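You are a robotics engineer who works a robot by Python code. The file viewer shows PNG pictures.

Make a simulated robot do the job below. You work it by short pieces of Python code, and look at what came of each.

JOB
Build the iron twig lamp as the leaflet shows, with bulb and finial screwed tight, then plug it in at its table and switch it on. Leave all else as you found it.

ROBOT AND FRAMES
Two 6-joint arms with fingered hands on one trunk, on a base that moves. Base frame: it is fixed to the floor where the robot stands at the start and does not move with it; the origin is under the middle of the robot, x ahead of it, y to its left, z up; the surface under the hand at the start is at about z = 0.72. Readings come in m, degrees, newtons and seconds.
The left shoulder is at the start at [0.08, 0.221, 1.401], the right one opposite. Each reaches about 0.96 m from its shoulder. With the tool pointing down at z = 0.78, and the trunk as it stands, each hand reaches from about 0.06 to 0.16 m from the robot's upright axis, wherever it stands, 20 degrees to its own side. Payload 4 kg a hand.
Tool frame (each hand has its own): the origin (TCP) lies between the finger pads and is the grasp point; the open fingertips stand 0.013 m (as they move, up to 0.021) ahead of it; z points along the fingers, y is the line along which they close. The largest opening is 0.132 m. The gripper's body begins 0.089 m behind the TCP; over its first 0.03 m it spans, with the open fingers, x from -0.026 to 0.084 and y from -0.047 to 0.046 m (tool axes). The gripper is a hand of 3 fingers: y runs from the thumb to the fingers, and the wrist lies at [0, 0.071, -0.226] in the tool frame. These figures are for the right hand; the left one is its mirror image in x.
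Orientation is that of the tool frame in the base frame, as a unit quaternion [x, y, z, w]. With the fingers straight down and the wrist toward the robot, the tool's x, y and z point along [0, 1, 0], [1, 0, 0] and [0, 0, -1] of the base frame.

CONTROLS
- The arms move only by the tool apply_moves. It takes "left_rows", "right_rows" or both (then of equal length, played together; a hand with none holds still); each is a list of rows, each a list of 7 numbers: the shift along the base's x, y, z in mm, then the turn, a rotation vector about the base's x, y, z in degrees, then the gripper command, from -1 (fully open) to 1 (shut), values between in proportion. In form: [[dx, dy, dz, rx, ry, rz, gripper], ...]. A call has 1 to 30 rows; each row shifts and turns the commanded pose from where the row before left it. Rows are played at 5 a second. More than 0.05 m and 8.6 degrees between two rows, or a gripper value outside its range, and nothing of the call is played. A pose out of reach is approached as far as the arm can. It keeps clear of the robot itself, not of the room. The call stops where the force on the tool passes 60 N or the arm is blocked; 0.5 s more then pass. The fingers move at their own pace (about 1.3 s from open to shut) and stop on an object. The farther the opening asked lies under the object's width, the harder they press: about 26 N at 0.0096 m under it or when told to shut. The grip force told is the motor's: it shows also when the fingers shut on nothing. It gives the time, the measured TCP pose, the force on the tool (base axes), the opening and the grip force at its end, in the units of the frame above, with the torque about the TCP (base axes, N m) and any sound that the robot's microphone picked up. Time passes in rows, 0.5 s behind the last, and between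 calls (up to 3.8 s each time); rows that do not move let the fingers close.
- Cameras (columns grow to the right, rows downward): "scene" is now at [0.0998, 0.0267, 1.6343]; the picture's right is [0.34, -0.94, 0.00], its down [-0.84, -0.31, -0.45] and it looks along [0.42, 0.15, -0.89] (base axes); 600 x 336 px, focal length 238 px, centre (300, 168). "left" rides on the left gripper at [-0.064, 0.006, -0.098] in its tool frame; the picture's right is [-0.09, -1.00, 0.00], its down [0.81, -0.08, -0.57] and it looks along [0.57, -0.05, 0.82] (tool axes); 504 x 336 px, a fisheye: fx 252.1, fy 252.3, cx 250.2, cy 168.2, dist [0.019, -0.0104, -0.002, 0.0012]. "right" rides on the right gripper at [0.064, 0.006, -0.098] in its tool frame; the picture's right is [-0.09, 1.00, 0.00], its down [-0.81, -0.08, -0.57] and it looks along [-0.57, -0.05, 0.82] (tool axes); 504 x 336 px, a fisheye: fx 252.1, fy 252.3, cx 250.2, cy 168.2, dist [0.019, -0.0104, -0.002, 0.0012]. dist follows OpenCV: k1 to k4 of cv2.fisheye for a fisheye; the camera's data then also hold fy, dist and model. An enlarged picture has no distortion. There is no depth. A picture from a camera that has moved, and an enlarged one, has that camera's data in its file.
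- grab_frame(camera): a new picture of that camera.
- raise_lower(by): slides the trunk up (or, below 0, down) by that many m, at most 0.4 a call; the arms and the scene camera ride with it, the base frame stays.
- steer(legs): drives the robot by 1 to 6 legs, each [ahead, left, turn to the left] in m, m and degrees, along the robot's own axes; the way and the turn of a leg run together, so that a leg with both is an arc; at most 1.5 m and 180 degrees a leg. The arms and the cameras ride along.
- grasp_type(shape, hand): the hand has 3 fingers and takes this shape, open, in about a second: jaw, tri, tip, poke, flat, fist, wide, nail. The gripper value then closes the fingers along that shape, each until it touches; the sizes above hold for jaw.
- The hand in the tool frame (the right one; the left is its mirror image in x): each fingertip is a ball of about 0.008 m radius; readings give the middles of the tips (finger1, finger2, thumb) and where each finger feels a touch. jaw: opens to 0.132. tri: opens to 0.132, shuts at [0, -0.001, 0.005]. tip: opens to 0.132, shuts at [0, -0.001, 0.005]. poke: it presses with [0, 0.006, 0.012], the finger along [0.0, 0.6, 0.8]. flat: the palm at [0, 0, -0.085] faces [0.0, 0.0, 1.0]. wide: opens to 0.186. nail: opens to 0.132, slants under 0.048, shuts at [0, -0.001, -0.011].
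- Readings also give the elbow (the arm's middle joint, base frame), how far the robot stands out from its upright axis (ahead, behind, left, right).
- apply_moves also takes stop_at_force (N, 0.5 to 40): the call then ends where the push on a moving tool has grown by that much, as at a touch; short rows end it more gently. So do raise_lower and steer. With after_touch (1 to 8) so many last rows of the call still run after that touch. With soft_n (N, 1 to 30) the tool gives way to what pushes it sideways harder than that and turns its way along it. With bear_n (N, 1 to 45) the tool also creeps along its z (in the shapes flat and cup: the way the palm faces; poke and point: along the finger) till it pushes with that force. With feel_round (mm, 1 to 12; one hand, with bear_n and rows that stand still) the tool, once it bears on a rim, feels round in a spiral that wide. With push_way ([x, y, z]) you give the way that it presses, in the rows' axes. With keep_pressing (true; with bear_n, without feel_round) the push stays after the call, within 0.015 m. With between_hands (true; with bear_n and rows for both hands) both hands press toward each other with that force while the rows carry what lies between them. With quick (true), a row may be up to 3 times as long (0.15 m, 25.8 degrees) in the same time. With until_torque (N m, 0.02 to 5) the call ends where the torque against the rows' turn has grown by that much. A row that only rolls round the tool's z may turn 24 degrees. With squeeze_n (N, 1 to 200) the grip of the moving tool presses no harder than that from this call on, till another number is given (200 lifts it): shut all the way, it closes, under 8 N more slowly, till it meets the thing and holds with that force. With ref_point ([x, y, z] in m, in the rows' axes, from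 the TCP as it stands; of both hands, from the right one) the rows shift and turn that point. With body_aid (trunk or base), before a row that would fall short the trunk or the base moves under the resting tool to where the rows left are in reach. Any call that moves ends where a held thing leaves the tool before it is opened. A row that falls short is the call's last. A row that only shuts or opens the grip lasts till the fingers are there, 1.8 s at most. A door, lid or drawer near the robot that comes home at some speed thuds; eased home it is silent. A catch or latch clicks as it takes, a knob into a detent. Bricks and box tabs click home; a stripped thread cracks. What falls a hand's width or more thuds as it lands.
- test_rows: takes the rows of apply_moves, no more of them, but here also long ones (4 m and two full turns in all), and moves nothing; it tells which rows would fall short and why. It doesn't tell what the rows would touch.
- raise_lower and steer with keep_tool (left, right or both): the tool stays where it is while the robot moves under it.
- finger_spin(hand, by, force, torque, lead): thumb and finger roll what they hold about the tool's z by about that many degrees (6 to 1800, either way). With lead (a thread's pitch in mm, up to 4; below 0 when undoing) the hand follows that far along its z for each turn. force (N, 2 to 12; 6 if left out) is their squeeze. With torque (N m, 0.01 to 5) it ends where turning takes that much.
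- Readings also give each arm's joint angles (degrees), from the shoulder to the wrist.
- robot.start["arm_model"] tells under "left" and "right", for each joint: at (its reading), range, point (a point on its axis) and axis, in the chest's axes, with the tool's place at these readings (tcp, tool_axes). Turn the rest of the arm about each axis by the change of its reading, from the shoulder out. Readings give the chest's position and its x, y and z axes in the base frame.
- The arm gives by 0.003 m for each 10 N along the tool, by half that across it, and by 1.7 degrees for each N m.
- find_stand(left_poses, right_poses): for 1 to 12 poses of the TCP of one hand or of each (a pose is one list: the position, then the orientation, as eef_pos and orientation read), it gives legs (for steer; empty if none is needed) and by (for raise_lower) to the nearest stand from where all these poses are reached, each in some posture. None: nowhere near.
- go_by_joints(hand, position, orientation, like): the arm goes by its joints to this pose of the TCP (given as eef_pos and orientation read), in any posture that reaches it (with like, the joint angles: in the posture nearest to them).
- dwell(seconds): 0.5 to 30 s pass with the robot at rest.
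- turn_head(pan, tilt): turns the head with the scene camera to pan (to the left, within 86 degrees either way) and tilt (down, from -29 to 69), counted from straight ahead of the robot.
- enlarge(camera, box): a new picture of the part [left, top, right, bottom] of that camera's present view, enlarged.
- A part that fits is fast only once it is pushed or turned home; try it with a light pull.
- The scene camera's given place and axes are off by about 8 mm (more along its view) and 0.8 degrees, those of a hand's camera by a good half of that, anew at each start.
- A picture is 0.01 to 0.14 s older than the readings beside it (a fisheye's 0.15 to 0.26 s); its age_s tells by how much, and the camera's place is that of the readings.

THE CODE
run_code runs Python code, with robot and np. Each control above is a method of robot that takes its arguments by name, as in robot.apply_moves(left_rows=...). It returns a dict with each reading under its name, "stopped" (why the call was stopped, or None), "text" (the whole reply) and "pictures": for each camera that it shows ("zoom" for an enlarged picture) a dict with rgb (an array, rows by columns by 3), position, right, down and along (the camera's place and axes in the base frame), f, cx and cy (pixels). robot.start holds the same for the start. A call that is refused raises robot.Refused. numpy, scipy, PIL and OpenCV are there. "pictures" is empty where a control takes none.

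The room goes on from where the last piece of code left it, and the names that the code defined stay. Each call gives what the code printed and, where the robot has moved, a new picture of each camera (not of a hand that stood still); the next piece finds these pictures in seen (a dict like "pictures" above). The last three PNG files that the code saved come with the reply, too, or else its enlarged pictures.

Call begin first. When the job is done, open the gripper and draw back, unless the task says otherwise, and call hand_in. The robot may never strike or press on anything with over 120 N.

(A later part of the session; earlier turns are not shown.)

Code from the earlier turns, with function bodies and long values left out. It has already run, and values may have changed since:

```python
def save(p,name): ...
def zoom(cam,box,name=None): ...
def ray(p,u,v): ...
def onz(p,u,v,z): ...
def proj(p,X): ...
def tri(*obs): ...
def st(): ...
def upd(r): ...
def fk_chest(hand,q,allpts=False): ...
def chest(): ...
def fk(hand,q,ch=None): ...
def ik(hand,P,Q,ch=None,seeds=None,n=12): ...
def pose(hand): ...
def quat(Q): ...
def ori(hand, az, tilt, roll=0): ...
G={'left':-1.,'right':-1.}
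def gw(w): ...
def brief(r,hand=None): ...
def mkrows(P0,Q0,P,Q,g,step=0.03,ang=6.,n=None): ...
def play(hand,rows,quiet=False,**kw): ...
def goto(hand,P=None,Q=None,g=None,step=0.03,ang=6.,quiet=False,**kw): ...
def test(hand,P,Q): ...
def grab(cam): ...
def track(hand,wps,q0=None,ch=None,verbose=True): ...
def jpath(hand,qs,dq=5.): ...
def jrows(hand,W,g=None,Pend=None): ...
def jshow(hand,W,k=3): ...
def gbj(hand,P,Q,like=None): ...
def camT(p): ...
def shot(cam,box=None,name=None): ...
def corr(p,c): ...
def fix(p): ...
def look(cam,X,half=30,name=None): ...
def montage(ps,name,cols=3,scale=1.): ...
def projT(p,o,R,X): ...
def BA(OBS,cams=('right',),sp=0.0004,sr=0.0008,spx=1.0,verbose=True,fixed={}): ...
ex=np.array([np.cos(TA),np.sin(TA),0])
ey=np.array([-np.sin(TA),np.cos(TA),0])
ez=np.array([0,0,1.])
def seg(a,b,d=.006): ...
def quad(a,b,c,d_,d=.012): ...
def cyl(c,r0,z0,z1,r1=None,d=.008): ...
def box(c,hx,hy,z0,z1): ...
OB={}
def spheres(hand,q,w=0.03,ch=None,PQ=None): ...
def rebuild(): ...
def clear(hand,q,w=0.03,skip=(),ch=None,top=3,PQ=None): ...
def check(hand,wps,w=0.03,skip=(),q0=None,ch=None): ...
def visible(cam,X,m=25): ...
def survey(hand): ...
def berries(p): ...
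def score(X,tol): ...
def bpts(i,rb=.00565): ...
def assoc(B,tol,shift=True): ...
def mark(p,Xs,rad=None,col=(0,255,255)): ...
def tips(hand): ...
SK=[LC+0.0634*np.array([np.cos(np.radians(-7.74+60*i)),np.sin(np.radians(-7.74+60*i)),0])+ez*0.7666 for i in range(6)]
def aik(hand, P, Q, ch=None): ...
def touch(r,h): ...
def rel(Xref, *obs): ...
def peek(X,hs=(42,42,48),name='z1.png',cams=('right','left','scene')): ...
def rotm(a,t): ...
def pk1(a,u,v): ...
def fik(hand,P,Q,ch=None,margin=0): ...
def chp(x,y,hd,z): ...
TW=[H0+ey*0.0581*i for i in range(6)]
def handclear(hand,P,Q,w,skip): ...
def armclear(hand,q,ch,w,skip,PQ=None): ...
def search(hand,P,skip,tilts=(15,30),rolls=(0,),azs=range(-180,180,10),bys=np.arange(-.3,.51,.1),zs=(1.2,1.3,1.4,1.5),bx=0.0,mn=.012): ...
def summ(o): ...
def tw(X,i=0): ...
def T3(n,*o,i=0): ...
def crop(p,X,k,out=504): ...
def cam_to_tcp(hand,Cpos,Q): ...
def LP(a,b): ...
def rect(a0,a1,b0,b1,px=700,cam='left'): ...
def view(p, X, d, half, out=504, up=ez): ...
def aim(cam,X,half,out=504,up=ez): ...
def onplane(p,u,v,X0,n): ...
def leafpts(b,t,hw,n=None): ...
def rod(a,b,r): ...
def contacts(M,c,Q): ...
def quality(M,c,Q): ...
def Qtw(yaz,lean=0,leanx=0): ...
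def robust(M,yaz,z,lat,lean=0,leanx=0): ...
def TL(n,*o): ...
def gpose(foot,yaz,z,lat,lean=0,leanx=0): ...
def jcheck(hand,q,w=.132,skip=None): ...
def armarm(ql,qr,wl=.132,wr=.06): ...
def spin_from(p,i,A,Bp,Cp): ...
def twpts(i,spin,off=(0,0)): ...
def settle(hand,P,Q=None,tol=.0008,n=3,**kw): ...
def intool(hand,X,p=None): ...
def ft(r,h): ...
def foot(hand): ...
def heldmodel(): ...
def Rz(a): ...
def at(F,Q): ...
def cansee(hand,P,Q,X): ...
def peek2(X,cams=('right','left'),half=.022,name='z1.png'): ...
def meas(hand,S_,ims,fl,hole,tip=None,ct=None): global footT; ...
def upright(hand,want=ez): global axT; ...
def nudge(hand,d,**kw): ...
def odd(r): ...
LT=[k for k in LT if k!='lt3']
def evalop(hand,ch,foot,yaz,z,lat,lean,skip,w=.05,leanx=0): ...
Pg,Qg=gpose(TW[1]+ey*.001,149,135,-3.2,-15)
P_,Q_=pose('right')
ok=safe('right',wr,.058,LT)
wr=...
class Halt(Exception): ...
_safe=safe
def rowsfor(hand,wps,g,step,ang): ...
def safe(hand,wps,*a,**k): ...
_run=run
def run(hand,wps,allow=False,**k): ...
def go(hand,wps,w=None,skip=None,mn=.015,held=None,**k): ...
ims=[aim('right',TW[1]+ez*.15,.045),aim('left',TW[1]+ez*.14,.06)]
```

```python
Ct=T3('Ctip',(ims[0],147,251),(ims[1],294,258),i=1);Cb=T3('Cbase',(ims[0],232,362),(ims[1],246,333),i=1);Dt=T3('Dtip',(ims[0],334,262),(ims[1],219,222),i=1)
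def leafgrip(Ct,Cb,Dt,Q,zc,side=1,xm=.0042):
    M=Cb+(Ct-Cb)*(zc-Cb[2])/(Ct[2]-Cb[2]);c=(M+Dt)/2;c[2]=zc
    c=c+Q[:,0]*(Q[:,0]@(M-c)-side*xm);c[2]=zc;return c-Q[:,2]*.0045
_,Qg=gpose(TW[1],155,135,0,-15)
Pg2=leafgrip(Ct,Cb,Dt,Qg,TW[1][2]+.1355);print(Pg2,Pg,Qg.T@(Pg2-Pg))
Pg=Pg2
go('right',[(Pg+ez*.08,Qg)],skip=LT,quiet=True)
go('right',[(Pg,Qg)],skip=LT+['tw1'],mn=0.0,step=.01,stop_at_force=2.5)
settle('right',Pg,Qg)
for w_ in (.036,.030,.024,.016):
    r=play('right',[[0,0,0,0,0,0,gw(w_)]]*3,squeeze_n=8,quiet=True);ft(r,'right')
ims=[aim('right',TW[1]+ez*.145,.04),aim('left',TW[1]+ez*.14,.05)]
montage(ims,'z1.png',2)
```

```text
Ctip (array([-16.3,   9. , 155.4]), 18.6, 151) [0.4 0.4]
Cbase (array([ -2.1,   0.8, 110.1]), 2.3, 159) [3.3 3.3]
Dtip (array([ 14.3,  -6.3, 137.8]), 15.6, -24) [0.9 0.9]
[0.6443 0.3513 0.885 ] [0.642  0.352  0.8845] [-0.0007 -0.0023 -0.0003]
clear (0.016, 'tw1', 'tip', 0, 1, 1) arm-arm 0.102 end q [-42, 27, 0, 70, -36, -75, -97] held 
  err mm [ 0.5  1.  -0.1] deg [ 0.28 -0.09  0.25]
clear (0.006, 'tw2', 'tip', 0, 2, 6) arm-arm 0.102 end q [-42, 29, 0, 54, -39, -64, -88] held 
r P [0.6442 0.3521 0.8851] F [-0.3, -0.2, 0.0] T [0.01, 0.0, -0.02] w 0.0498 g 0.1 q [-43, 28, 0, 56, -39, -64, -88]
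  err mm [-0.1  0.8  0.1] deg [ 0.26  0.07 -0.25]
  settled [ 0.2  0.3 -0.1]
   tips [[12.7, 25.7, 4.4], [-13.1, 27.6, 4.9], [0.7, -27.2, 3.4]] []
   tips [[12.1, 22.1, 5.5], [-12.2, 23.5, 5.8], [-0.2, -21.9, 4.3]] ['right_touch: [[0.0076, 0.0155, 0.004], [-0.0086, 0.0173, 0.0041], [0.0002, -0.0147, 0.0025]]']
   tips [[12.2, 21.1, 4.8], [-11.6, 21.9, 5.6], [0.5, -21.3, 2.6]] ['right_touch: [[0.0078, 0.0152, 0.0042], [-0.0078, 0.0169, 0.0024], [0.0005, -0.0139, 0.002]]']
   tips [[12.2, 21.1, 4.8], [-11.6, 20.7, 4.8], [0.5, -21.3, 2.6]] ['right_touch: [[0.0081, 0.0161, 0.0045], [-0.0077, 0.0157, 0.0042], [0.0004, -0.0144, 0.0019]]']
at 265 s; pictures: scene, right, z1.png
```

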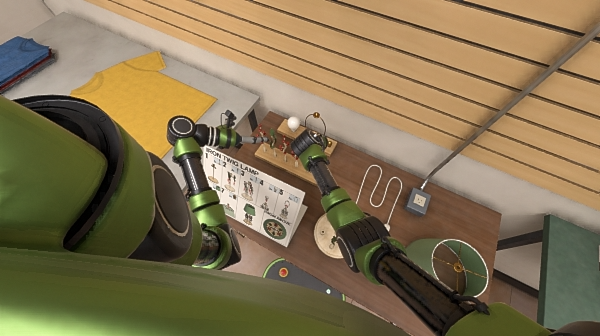

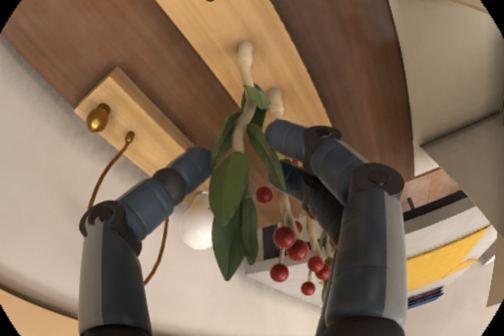

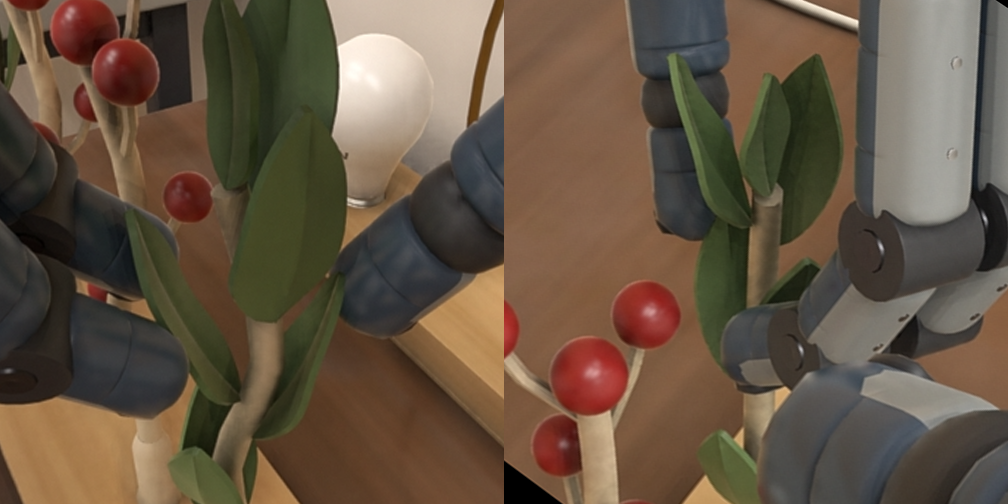

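```python
r=play('right',[[0,0,0,0,0,0,1]]*3,squeeze_n=10,quiet=True);ft(r,'right')
Pgr,Qgr=pose('right');footT=Qgr.T@(TW[1]+ey*.001-Pgr);axT=Qgr.T@ez;pivT=footT+axT*.135
del OB['tw1'];rebuild()
r=play('right',[[0,0,2.5,0,0,0,1]]*8+[[0,0,5,0,0,0,1]]*4,stop_at_force=4);ft(r,'right')
def held_ok(hand,w0):
    r=st();t=touch(r,hand)
    if not t or '-,' in t[0] or ', -]' in t[0] or abs(r[hand+'_width']-w0)>.004: raise Halt('grip changed')
held_ok('right',.026)
S_=SK[5];Qp=Rz(31)@Qgr
wps=[at([.615,.29,.83],Qgr),at([.58,.16,.90],Rz(12)@Qgr),at([.52,.05,.86],Rz(22)@Qgr),at([.46,.05,.81],Qp),at(S_+ez*.027,Qp)]
r=go('right',wps,held=heldmodel(),mn=.005,step=.015,ang=3);ft(r,'right')
go('left',[((0.58,0.42,1.05),ori('left',0,55)),((0.58,0.20,1.0),ori('left',30,80))],quiet=True)
upd(robot.dwell(seconds=.5));ft(st(),'right')
ims=peek2(S_+ez*.015,half=.025)
```

```text
tips [[12.2, 21.1, 4.8], [-11.6, 20.7, 4.8], [0.5, -21.3, 2.6]] ['right_touch: [[0.0083, 0.0167, 0.0039], [-0.0078, 0.0161, 0.004], [0.0001, -0.0144, 0.0019]]']
r P [0.6433 0.351  0.9259] F [-0.1, -0.6, 0.2] T [0.0, -0.01, -0.01] w 0.0273 g 10.5 q [-43, 26, 0, 65, -38, -70, -93]
   tips [[12.2, 21.1, 4.8], [-11.6, 20.7, 4.8], [0.5, -21.3, 2.6]] ['right_touch: [[0.0083, 0.016, 0.0037], [-0.0081, 0.0161, 0.0037], [0.0013, -0.0145, 0.0017]]']
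clear (0.007, 'stem', 'fing', 4, 3, 3) arm-arm 0.122 end q [-14, -23, 0, 123, 1, -58, -160] held (0.009, 'base', 4, 3)
r P [0.4456 0.0812 0.9335] F [-0.4, -0.5, -0.4] T [0.05, -0.02, -0.02] w 0.0273 g 10.1 q [-14, -24, 0, 123, 2, -57, -160]
  err mm [-0.1  0.9 -0.6] deg [ 0.12  0.05 -0.02]
   tips [[12.2, 20.2, 4.2], [-12.7, 20.0, 4.6], [0.7, -21.4, 3.7]] ['right_touch: [[0.0074, 0.0156, 0.0046], [-0.0083, 0.0169, 0.0053], [-0.0002, -0.0148, 0.0019]]']
clear (0.086, 'leaflet', 'fing', 0, 1, 12) arm-arm 0.12 end q [-25, 5, 0, 108, 16, -75, 142] held 
  err mm [ 0.8  1.6 -1.8] deg [-0.18 -0.03  0.01]
   tips [[11.4, 20.8, 4.5], [-11.6, 21.1, 4.9], [0.7, -21.4, 3.7]] ['right_touch: [[0.0083, 0.0149, 0.0048], [-0.0075, 0.016, 0.0041], [-0.0006, -0.0153, 0.0018]]']
at 282 s; pictures: scene, right, left, z1.png
```

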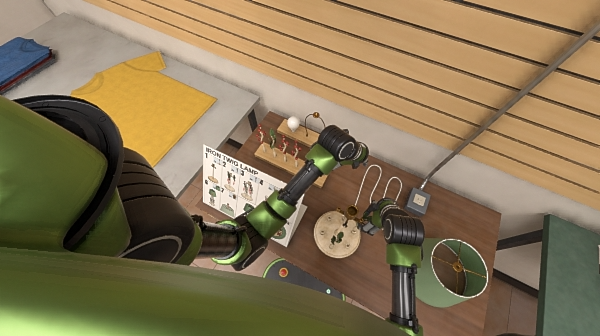

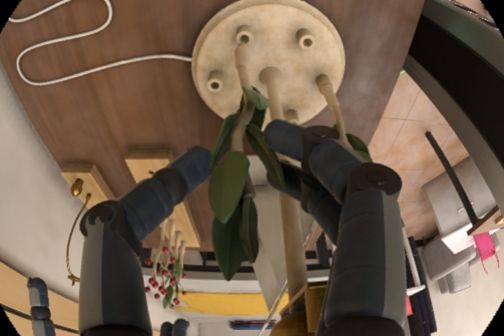

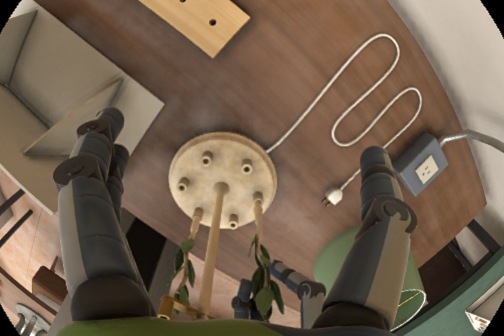

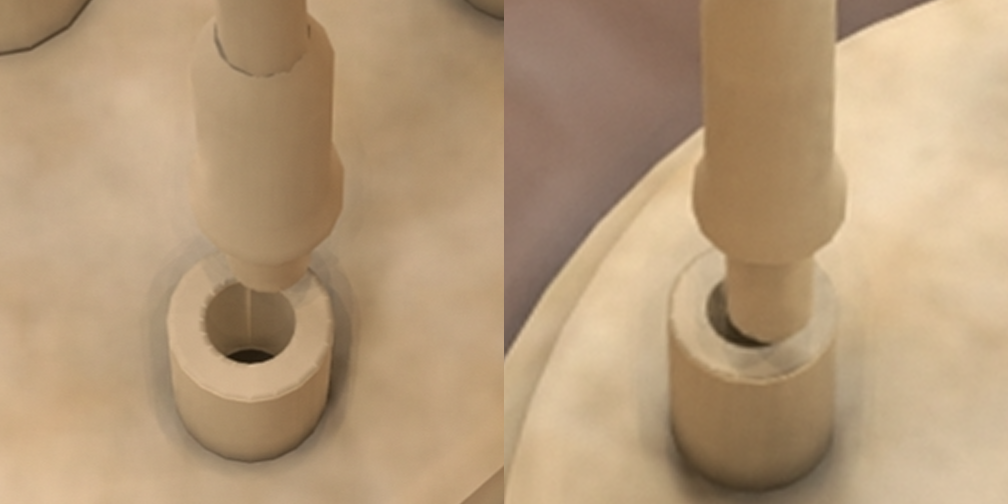

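```python
f=meas('right',S_,ims,[(267,187),(266,196)],[(249,321),(247,311)],[(270,256),(265,308)])
Qp=upright('right')
go('right',[at(S_+ez*.022,Qp)],mn=.003,step=.004,ang=1,stop_at_force=3)
upd(robot.dwell(seconds=.5))
ims=peek2(S_+ez*.012)
```

```text
flange [ 1.99  3.75 26.15] [0.26 0.26]
tip [2.5  4.16 7.45] [0.25 0.25]
hole abs [-0.0009 -0.0019  0.0013]
footT [0.038  0.0025 0.1353] -> [0.034  0.0001 0.1388]
axis [-0.0159 -0.0348  0.9993] turn deg 2.19013365128107
clear (0.004, 'stem', 'fing', 0, 1, 1) arm-arm 0.109 end q [-16, -22, 0, 122, -2, -59, -158] held 
r P [0.4463 0.0811 0.9329] F [-0.2, 0.0, -1.1] T [-0.03, -0.03, 0.01] w 0.0265 g 10.0 q [-16, -23, 0, 123, -2, -59, -158]
  err mm [0.5 0.6 1.5] deg [-0.13  0.1  -0.04]
at 284 s; pictures: scene, z1.png
```

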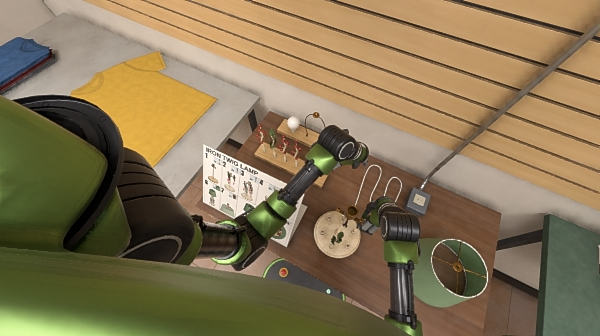

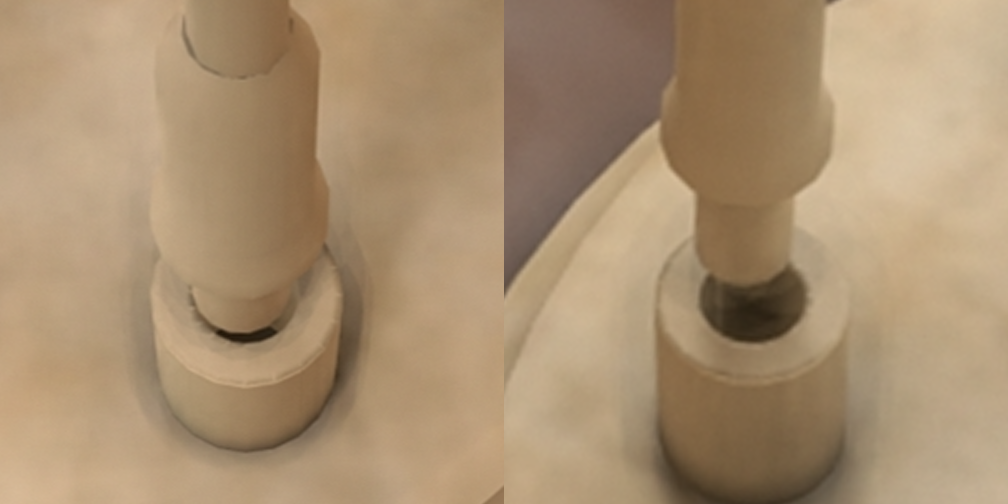

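```python
f=meas('right',S_,ims,[(240,210),(243,122)],[(246,298),(249,299)],[(240,291),(240,250)])
nudge('right',[-f[0]*1000,-f[1]*1000,-3.0])
a=peek2(S_+ez*.012)
r=play('right',[[0,0,-2,0,0,0,1]]*4,stop_at_force=2);ft(r,'right');odd(r)
ims=peek2(S_+ez*.012);montage(a+ims,'z1.png',4,.8)
```

```text
flange [-0.59 -1.11 25.74] [0.05 0.05]
tip [-0.59 -1.38  5.94] [0.13 0.13]
hole abs [-0.0007 -0.001   0.0028]
footT [0.034  0.0001 0.1388] -> [0.0354 0.0008 0.1383]
r P [0.4463 0.0825 0.9289] F [-0.2, 0.0, -0.4] T [0.05, 0.01, -0.03] w 0.0265 g 9.8 q [-16, -22, 0, 122, -2, -59, -158]
r P [0.4474 0.0823 0.9204] F [-0.2, -0.3, -1.6] T [0.02, 0.02, 0.02] w 0.0265 g 10.3 q [-16, -22, 0, 121, -2, -58, -157]
   tips [[11.4, 20.8, 4.5], [-11.6, 21.1, 4.9], [0.7, -21.4, 3.7]] ['right_touch: [[0.0085, 0.0149, 0.004], [-0.0079, 0.016, 0.0034], [-0.0005, -0.0146, 0.0022]]']
at 286 s; pictures: scene, right, z1.png
```

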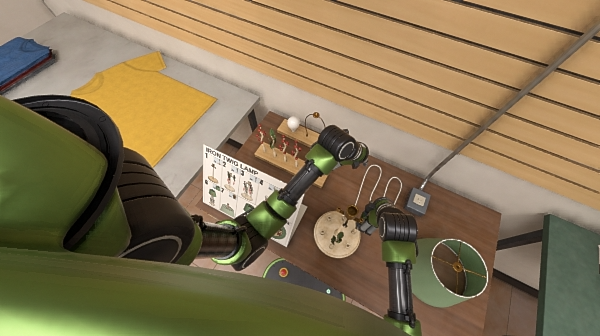

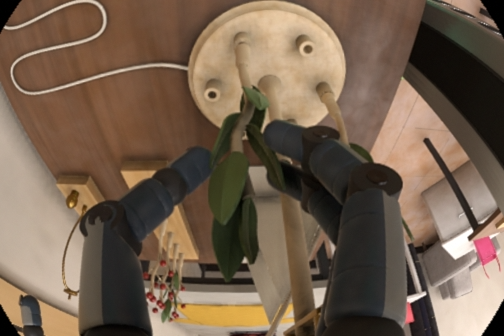

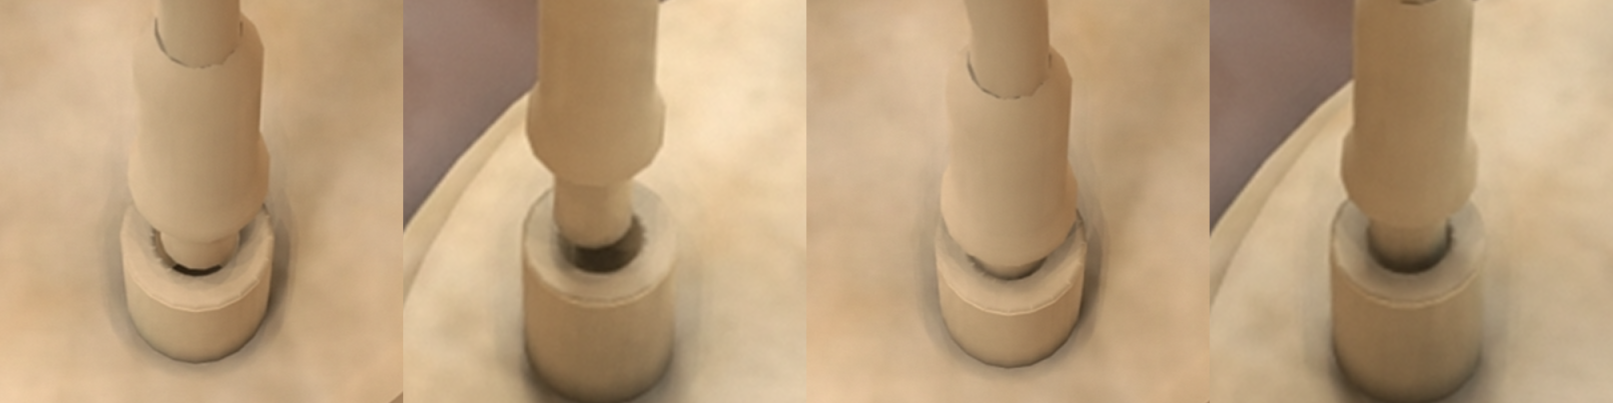

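```python
r=play('right',[[0,0,-1.5,0,0,0,1]]*6+[[0,0,-.7,0,0,0,1]]*12,stop_at_force=6);odd(r);ft(r,'right')
ims=peek2(S_+ez*.012)
```

```text
r P [0.4467 0.0821 0.9092] F [0.4, -0.9, 0.9] T [0.03, 0.01, -0.02] w 0.0273 g 9.7 q [-16, -22, 0, 119, -2, -56, -158]
STOPPED: stopped in row 16 (right hand): the force on the tool changed by as much as was asked; the commanded pose now lies on the row's line, as far along as the tool got
heard snap
   ! ['heard: snap', "stopped in row 16 (right hand): the force on the tool changed by as much as was asked; the commanded pose now lies on the row's line, as far along as the tool got"]
   tips [[11.4, 20.8, 4.5], [-11.6, 21.1, 4.9], [0.4, -21.7, 3.0]] ['right_touch: [[0.0085, 0.0154, 0.0046], [-0.0084, 0.0162, 0.0037], [0.0006, -0.015, 0.0025]]']
at 290 s; pictures: scene, right, z1.png
```

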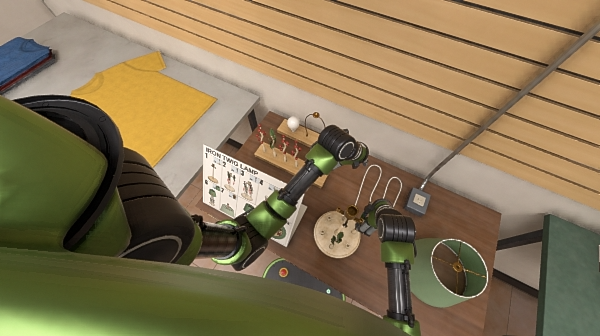

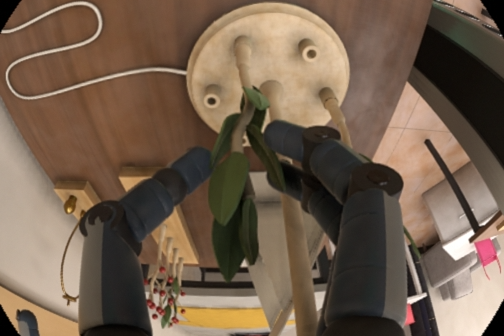

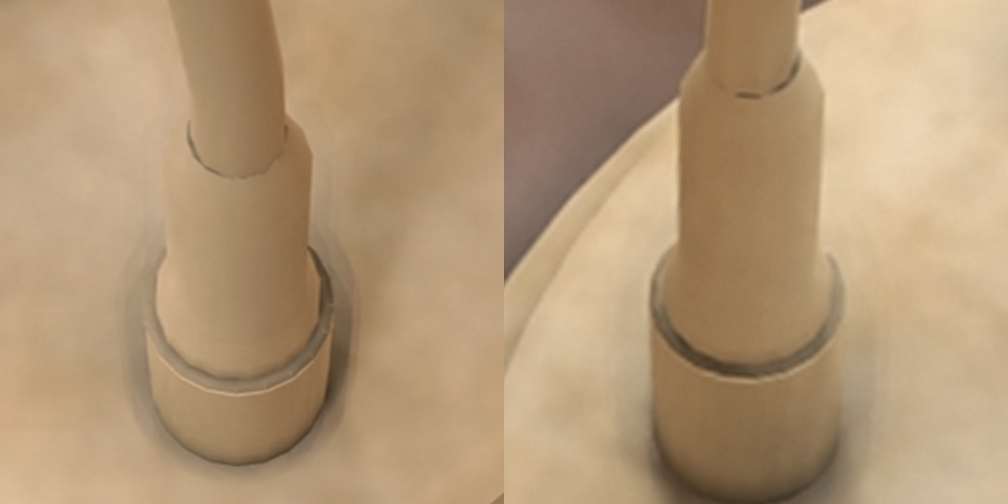

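```python
def release(hand,k,w=.056,outd=.05,up=.09):
    global LT
    LT=[x for x in LT if x!='lt%d'%k]
    w0=st()[hand+'_width']
    r=play(hand,[[0,0,0,0,0,0,gw(w0+.008)]]*2+[[0,0,0,0,0,0,gw(w)]]*3,quiet=True);odd(r)
    P_,Q_=pose(hand);out=Q_[:,0]*[1,1,0]*(1 if hand=='right' else -1);out/=np.linalg.norm(out)
    r=go(hand,[(P_+out*outd+ez*.005,Q_),(P_+out*outd+ez*up,Q_)],mn=-.004,step=.008,stop_at_force=3);odd(r)
release('right',5)
for lean in (0,8):
    print('L pick4',evalop('left',chest(),TW[4],154,135,-1,lean,LT+['tw4']))
    for y_ in (120,130,140,150): print('L s1',y_,evalop('left',chest(),SK[1],y_,135,-1,lean,LT,.055))
```

```text
UNREACHABLE wp 0 4 4 [  -7.  -23.    0.  120.    5.  -56. -168.] []
Traceback (most recent call last):
  File "code87", line 9, in <module>
    release('right',5)
    ~~~~~~~^^^^^^^^^^^
  File "code87", line 8, in release
    r=go(hand,[(P_+out*outd+ez*.005,Q_),(P_+out*outd+ez*up,Q_)],mn=-.004,step=.008,stop_at_force=3);odd(r)
  File "code81", line 22, in go
    if not safe(hand,wps,w or max(st()[hand+'_width'],.02),skip,mn,held): raise Halt('not safe')
                                                                          ^^^^^^^^^^^^^^^^^^^^^^
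Halt: not safe
at 292 s; pictures: scene, right
```

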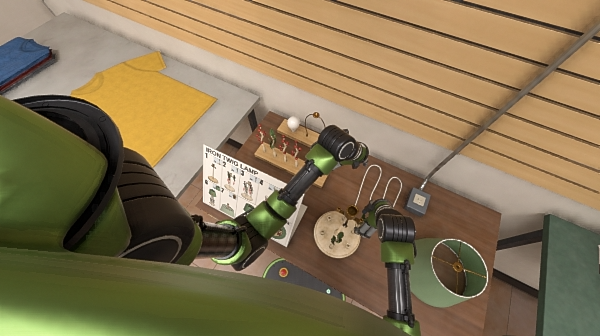

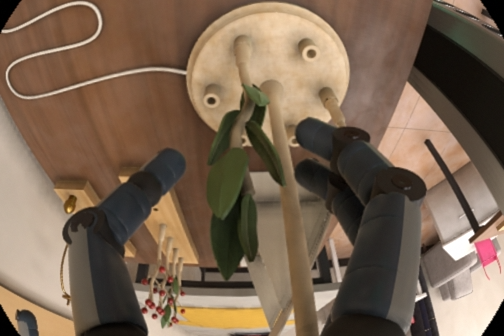

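```python
P_,Q_=pose('right');out=Q_[:,0]*[1,1,0];out/=np.linalg.norm(out)
r=go('right',[(P_+out*.025+ez*.003,Q_),(P_+out*.055+ez*.01,Rz(-10)@Q_),(P_+out*.06+ez*.10+ex*.03,Rz(-15)@Q_)],mn=-.004,step=.008,ang=2,stop_at_force=3);odd(r)
for lean in (0,8):
    print('L pick4',evalop('left',chest(),TW[4],154,135,-1,lean,LT+['tw4']))
    for y_ in (120,130,140,150): print('L s1',y_,evalop('left',chest(),SK[1],y_,135,-1,lean,LT,.055))
```

```text
clear (0.003, 'lt5', 'tip', 0, 1, 2) arm-arm 0.122 end q [-5, -18, 0, 132, -5, -74, -154] held 
r P [0.4748 0.0199 1.0087] F [-0.5, -0.6, -0.3] T [-0.01, -0.02, 0.0] w 0.0554 g 0.1 q [-5, -18, 0, 133, -4, -74, -154]
  err mm [-0.1  1.2 -0.5] deg [ 0.32 -0.17 -0.08]
L pick4 ([18, 16, 0, 75, 33, -67, 122], [(0.01, 'tw5', 'tip'), (0.024, 'tw3', 'tip')])
L s1 120 ([-29, -9, 0, 108, 26, -68, 138], [(0.006, 'stem', 'palm'), (0.037, 'lt5', 'fing')])
L s1 130 ([-31, -10, 0, 109, 19, -63, 150], [(0.006, 'stem', 'palm'), (0.045, 'lt5', 'fing')])
L s1 140 ([-33, -11, 0, 109, 11, -60, 163], [(0.004, 'stem', 'palm'), (0.053, 'leaflet', 'fing')])
L s1 150 None
L pick4 ([21, 20, 0, 68, 38, -72, 122], [(0.006, 'tw5', 'fing'), (0.024, 'tw3', 'tip')])
L s1 120 ([-25, -6, 0, 104, 33, -74, 138], [(0.021, 'stem', 'palm'), (0.043, 'lt5', 'fing')])
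L s1 130 ([-26, -7, 0, 106, 28, -68, 148], [(0.021, 'stem', 'palm'), (0.048, 'leaflet', 'fing')])
L s1 140 ([-27, -9, 0, 108, 21, -63, 159], [(0.019, 'stem', 'palm'), (0.049, 'leaflet', 'fing')])
L s1 150 None
at 298 s; pictures: scene, right
```

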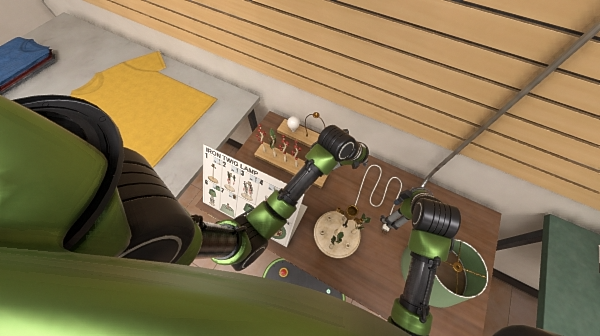

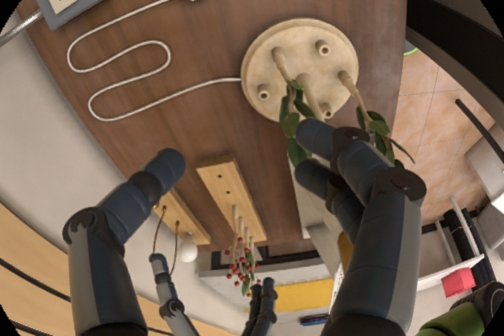

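```python
Pg,Qg=gpose(TW[4]+ey*.0005-ex*.001,153,135,-1,8)
go('left',[(Pg+ez*.15-ey*.1,Qg),(Pg+ez*.13,Qg),(Pg+ez*.085,Qg)],w=.132,g=gw(.05))
go('right',[((0.56,0.06,1.03),pose('right')[1])],g=-1,w=.132,quiet=True)
upd(robot.dwell(seconds=.5))
ims=[aim('left',TW[4]+ez*.15,.045),aim('right',TW[4]+ez*.14,.06),aim('scene',TW[4]+ez*.14,.06)]
montage([mark(p,twpts(4,-1.6,(-1.6,0.2))) for p in ims],'z1.png')
```

```text
clear (0.041, 'tw5', 'tip', 2, 3, 3) arm-arm 0.159 end q [21, 20, 0, 82, 36, -84, 130] held 
l P [0.6621 0.5225 0.9694] F [1.4, 0.1, 0.5] T [-0.01, -0.01, -0.03] w 0.0494 g 0.1 q [21, 19, 0, 84, 36, -84, 130]
  err mm [-0.6 -1.8 -0.3] deg [-0.05 -0.24  0.02]
clear (0.026, 'stem', 'tip', 0, 2, 8) arm-arm 0.337 end q [-11, -3, 0, 122, -8, -79, -149] held 
  err mm [ 0.9 -0.2  1.3] deg [0. 0. 0.]
at 305 s; pictures: scene, right, left, z1.png
```

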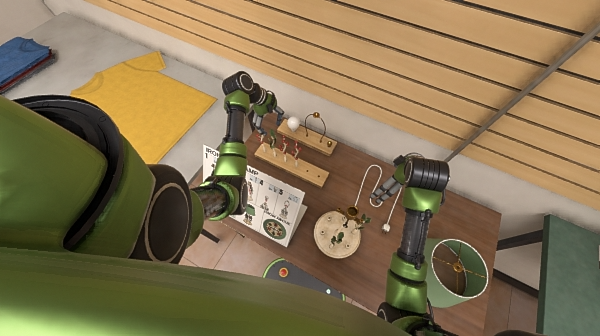

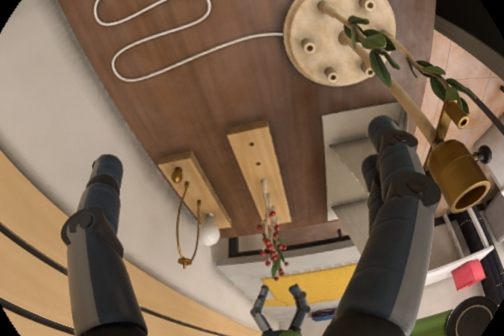

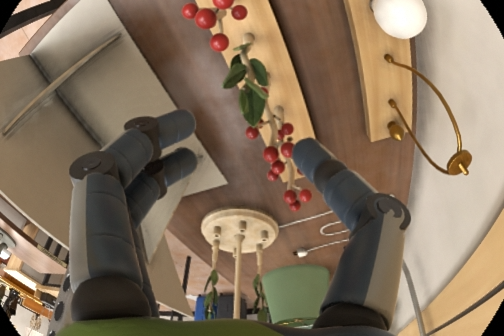

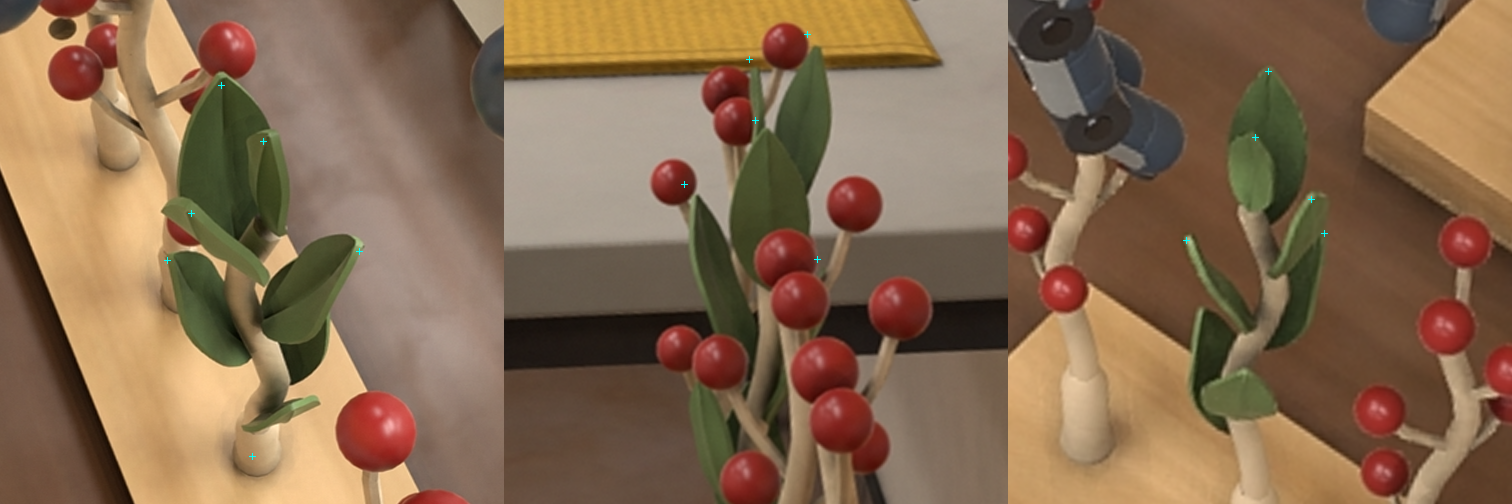

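```python
Ct=T3('Ctip',(ims[0],356,238),(ims[2],180,237),i=4);At=T3('Atip',(ims[0],221,73),(ims[2],260,70),i=4)
Pg=Pg-ey*.001
go('left',[(Pg,Qg)],skip=LT+['tw4'],mn=0.0,step=.01,stop_at_force=2.5)
settle('left',Pg,Qg)
for w_ in (.036,.030,.024,.016):
    r=play('left',[[0,0,0,0,0,0,gw(w_)]]*3,squeeze_n=8,quiet=True);ft(r,'left')
ims=[aim('left',TW[4]+ez*.145,.04),aim('scene',TW[4]+ez*.14,.05)]
montage(ims,'z1.png',2)
```

```text
Ctip (array([-16.3,   8. , 157.1]), 18.2, 154) [0.3 0.3]
Atip (array([  3.7,  -0. , 208.1]), 3.7, 0) [0.6 0.6]
clear (0.006, 'tw5', 'fing', 0, 7, 7) arm-arm 0.339 end q [21, 20, 0, 68, 38, -73, 121] held 
l P [0.6623 0.5244 0.8854] F [-1.2, 0.6, 0.3] T [0.0, 0.01, 0.01] w 0.0494 g 0.1 q [21, 19, 0, 70, 38, -73, 122]
  err mm [-0.3  1.1  0.7] deg [ 0.24  0.17 -0.02]
  settled [ 0.8 -0.6 -1.7]
   tips [[-11.9, 25.7, 4.6], [11.7, 26.4, 5.2], [0.1, -26.6, 3.6]] []
   tips [[-11.8, 22.8, 4.6], [12.4, 23.4, 4.8], [0.1, -23.7, 3.4]] []
   tips [[-12.3, 22.1, 4.6], [12.2, 18.5, 4.9], [0.3, -19.9, 4.6]] ['left_touch: [[-0.0098, 0.0158, 0.0027], [0.0063, 0.0153, 0.0035], [-0.001, -0.0128, 0.0016]]']
   tips [[-12.3, 22.0, 4.9], [11.9, 17.4, 5.2], [-0.3, -18.5, 2.9]] ['left_touch: [[-0.0108, 0.0157, 0.0028], [0.0058, 0.0153, 0.0039], [-0.0006, -0.013, 0.0024]]']
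at 316 s; pictures: scene, left, z1.png
```

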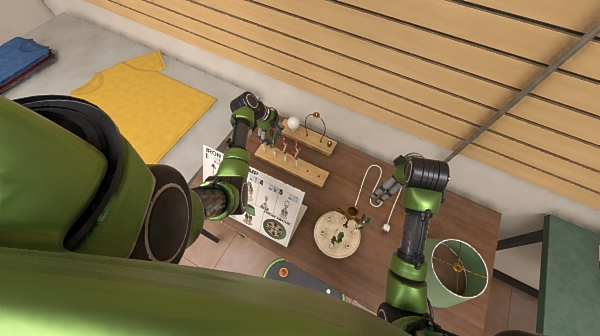

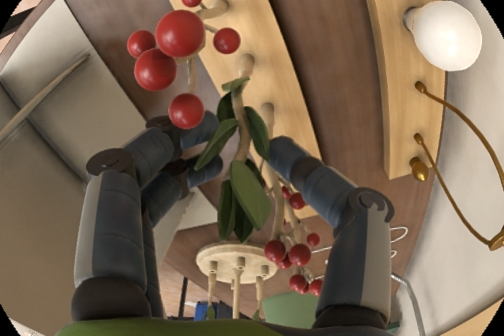

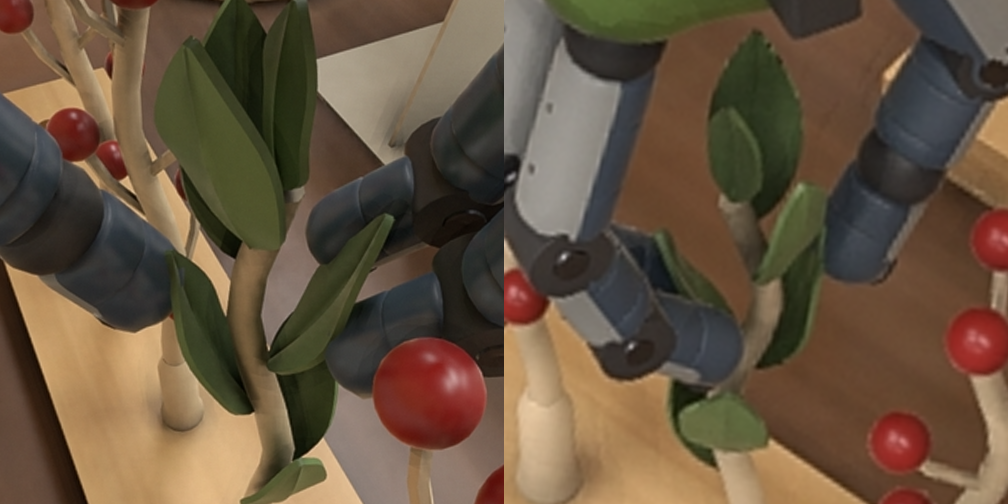

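```python
r=play('left',[[0,0,0,0,0,0,gw(.042)]]*3,quiet=True)
Pg3=pose('left')[0]-Qg[:,0]*.003+ez*.0012
settle('left',Pg3,Qg)
for w_ in (.030,.024,.016):
    r=play('left',[[0,0,0,0,0,0,gw(w_)]]*3,squeeze_n=8,quiet=True);ft(r,'left')
print(pose('left')[0])
```

```text
settled [ 0.3 -0.2  0.5]
   tips [[-11.8, 22.3, 5.0], [11.7, 22.4, 4.5], [0.3, -21.7, 4.2]] ['left_touch: [[-0.0094, 0.0152, 0.0031], [0.0072, 0.0166, 0.0035], [0.0, -0.0141, 0.0031]]']
   tips [[-12.1, 21.1, 5.2], [12.5, 21.0, 5.2], [0.4, -21.3, 2.6]] ['left_touch: [[-0.0107, 0.0148, 0.0027], [0.0065, 0.0171, 0.0041], [0.0004, -0.0147, 0.0019]]']
   tips [[-12.1, 21.1, 5.2], [12.1, 20.3, 4.8], [0.4, -21.3, 2.6]] ['left_touch: [[-0.0096, 0.0156, 0.0021], [0.0071, 0.017, 0.0042], [0.0003, -0.0144, 0.0021]]']
[0.6651 0.5251 0.8841]
at 322 s; pictures: scene
```

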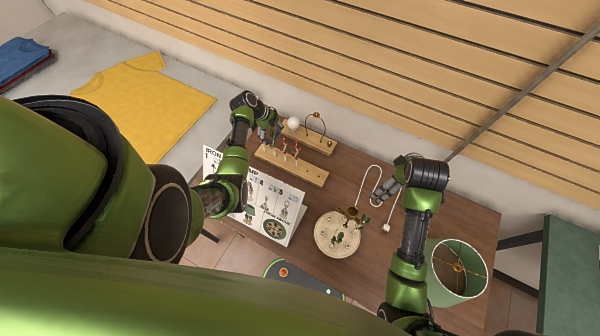

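```python
r=play('left',[[0,0,0,0,0,0,1]]*3,squeeze_n=10,quiet=True);ft(r,'left')
Pgr,Qgr=pose('left');footT=Qgr.T@(TW[4]+ey*.0005-Pgr);axT=Qgr.T@ez;pivT=footT+axT*.135
del OB['tw4'];rebuild()
r=play('left',[[0,0,2.5,0,0,0,1]]*8+[[0,0,5,0,0,0,1]]*4,stop_at_force=4);ft(r,'left')
held_ok('left',.026)
S_=SK[1];Qp=Rz(-22)@Qgr
wps=[at(TW[4]+ez*.09,Qgr),at(TW[4]+ez*.13-ex*.06,Qgr),at([.575,.33,.875],Rz(-10)@Qgr),at([.52,.23,.83],Qp),at([.48,.21,.81],Qp),at(S_+ez*.027,Qp)]
r=go('left',wps,held=heldmodel(),mn=.005,step=.015,ang=3);ft(r,'left')
upd(robot.dwell(seconds=.5))
ims=peek2(S_+ez*.015,cams=('left','right','scene'),half=.025)
```

```text
tips [[-12.0, 19.1, 4.8], [12.1, 20.3, 4.8], [-0.1, -19.5, 3.2]] ['left_touch: [[-0.0101, 0.0155, 0.0031], [0.0077, 0.016, 0.0043], [0.0001, -0.0146, 0.0018]]']
l P [0.6644 0.5252 0.9246] F [0.0, 0.2, -0.6] T [0.0, -0.01, 0.02] w 0.0265 g 9.8 q [21, 20, 0, 77, 37, -79, 126]
   tips [[-12.0, 19.1, 4.8], [12.1, 20.3, 4.8], [-0.1, -19.5, 3.2]] ['left_touch: [[-0.0103, 0.0149, 0.0034], [0.0072, 0.0157, 0.0048], [0.0003, -0.0144, 0.0017]]']
clear (0.007, 'tw5', 'tip', 0, 1, 4) arm-arm 0.055 end q [-26, -7, 0, 110, 26, -72, 151] held (0.009, 'base', 5, 2)
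l P [0.4622 0.1889 0.933 ] F [0.5, -0.9, 0.2] T [-0.03, 0.0, -0.01] w 0.0255 g 9.4 q [-26, -7, 0, 110, 26, -72, 152]
  err mm [0.9 0.7 0.5] deg [-0.03  0.15  0.11]
   tips [[-12.0, 19.1, 4.8], [13.0, 19.1, 4.9], [0.7, -20.8, 3.7]] ['left_touch: [[-0.0106, 0.0139, 0.0025], [0.0075, 0.0153, 0.0037], [-0.0004, -0.0136, 0.0026]]']
at 336 s; pictures: scene, left, z1.png
```

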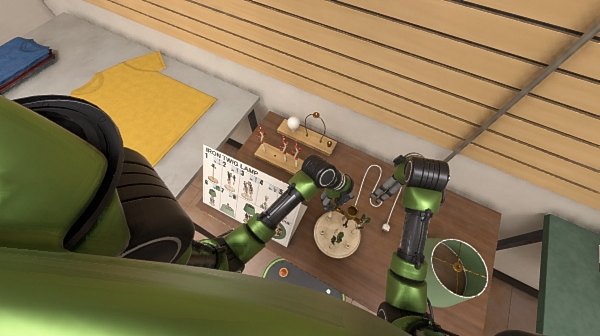

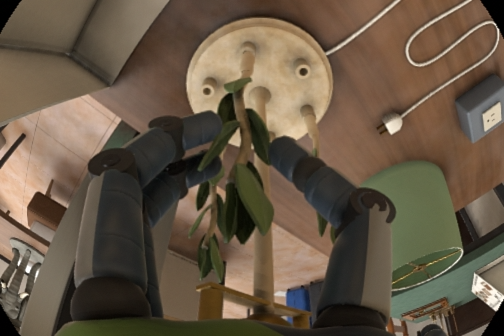

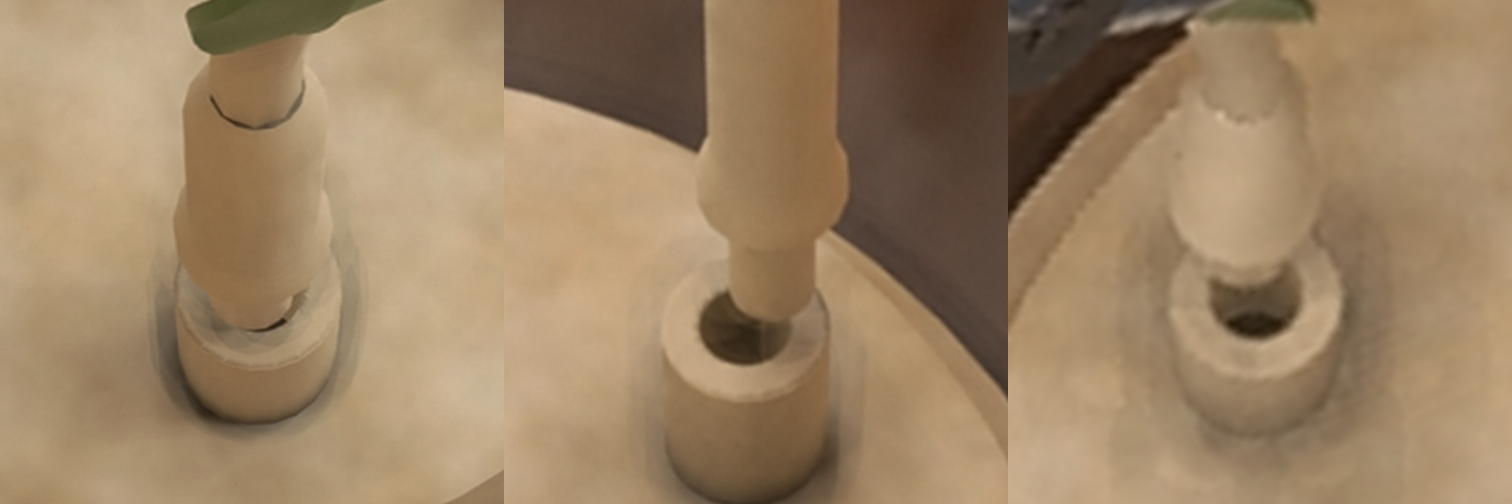

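```python
f=meas('left',S_,ims,[(253,232),(269,184),(238,199)],[(260,291),(241,328),(248,301)],[(252,293),(268,288),(238,252)])
Qp=upright('left')
go('left',[at(S_+ez*.021,Qp)],mn=.003,step=.004,ang=1,stop_at_force=3)
upd(robot.dwell(seconds=.5))
ims=peek2(S_+ez*.012,cams=('left','right','scene'))
```

```text
flange [ 2.54  0.8  25.97] [0.13 0.08 0.06]
tip [2.71 0.78 7.69] [0.08 0.12 0.12]
hole abs [-0.0009  0.0003  0.0005]
footT [-0.0168 -0.0002  0.1379] -> [-0.019  -0.0009  0.1411]
axis [-0.0112 -0.0008  0.9999] turn deg 0.6417013040847093
clear (0.028, 'stem', 'fing', 0, 1, 1) arm-arm 0.055 end q [-25, -6, 0, 109, 27, -72, 151] held 
l P [0.4613 0.1876 0.9302] F [0.4, -0.4, -1.0] T [-0.04, -0.02, -0.04] w 0.0255 g 10.0 q [-26, -7, 0, 110, 26, -72, 152]
  err mm [-0.  -0.6  0.3] deg [-0.31 -0.27  0.01]
at 337 s; pictures: scene, z1.png
```

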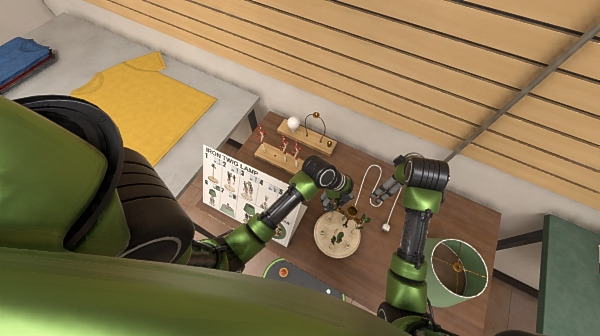

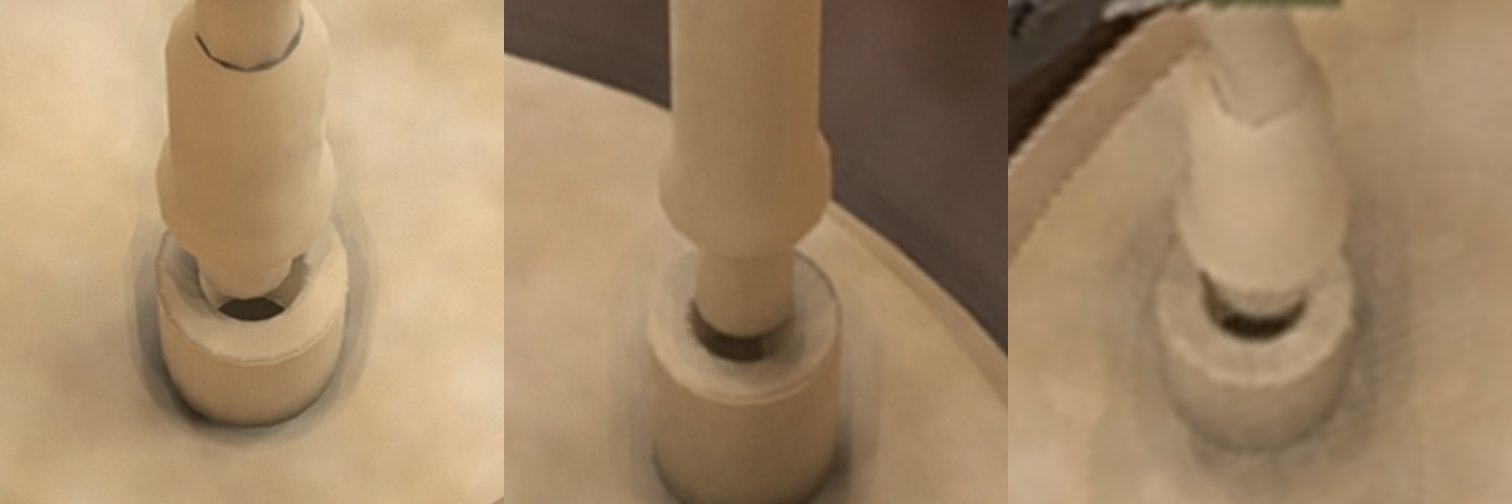

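```python
f=meas('left',S_,ims,[(246,182),(241,180),(254,209)],[(252,273),(240,320),(246,292)])
def enter(hand,f,cams):
    nudge(hand,[-f[0]*1000,-f[1]*1000,-2.0],quiet=True)
    r=play(hand,[[0,0,-2,0,0,0,1]]*4,stop_at_force=2);ft(r,hand);odd(r)
    return peek2(S_+ez*.012,cams=cams)
ims=enter('left',f,('left','right','scene'))
```

```text
flange [ 0.17 -0.72 23.49] [0.27 0.21 0.08]
hole abs [-0.0009 -0.0003  0.0019]
footT [-0.019  -0.0009  0.1411] -> [-0.0192 -0.0001  0.1408]
l P [0.4612 0.1888 0.919 ] F [-0.3, 0.4, 0.5] T [0.01, -0.01, 0.0] w 0.0255 g 9.8 q [-26, -7, 0, 108, 27, -70, 151]
   tips [[-12.0, 19.1, 4.8], [13.0, 19.1, 4.9], [0.7, -20.8, 3.7]] ['left_touch: [[-0.0098, 0.0136, 0.0027], [0.0064, 0.0156, 0.0037], [0.0003, -0.0149, 0.0022]]']
at 339 s; pictures: scene, left, z1.png
```

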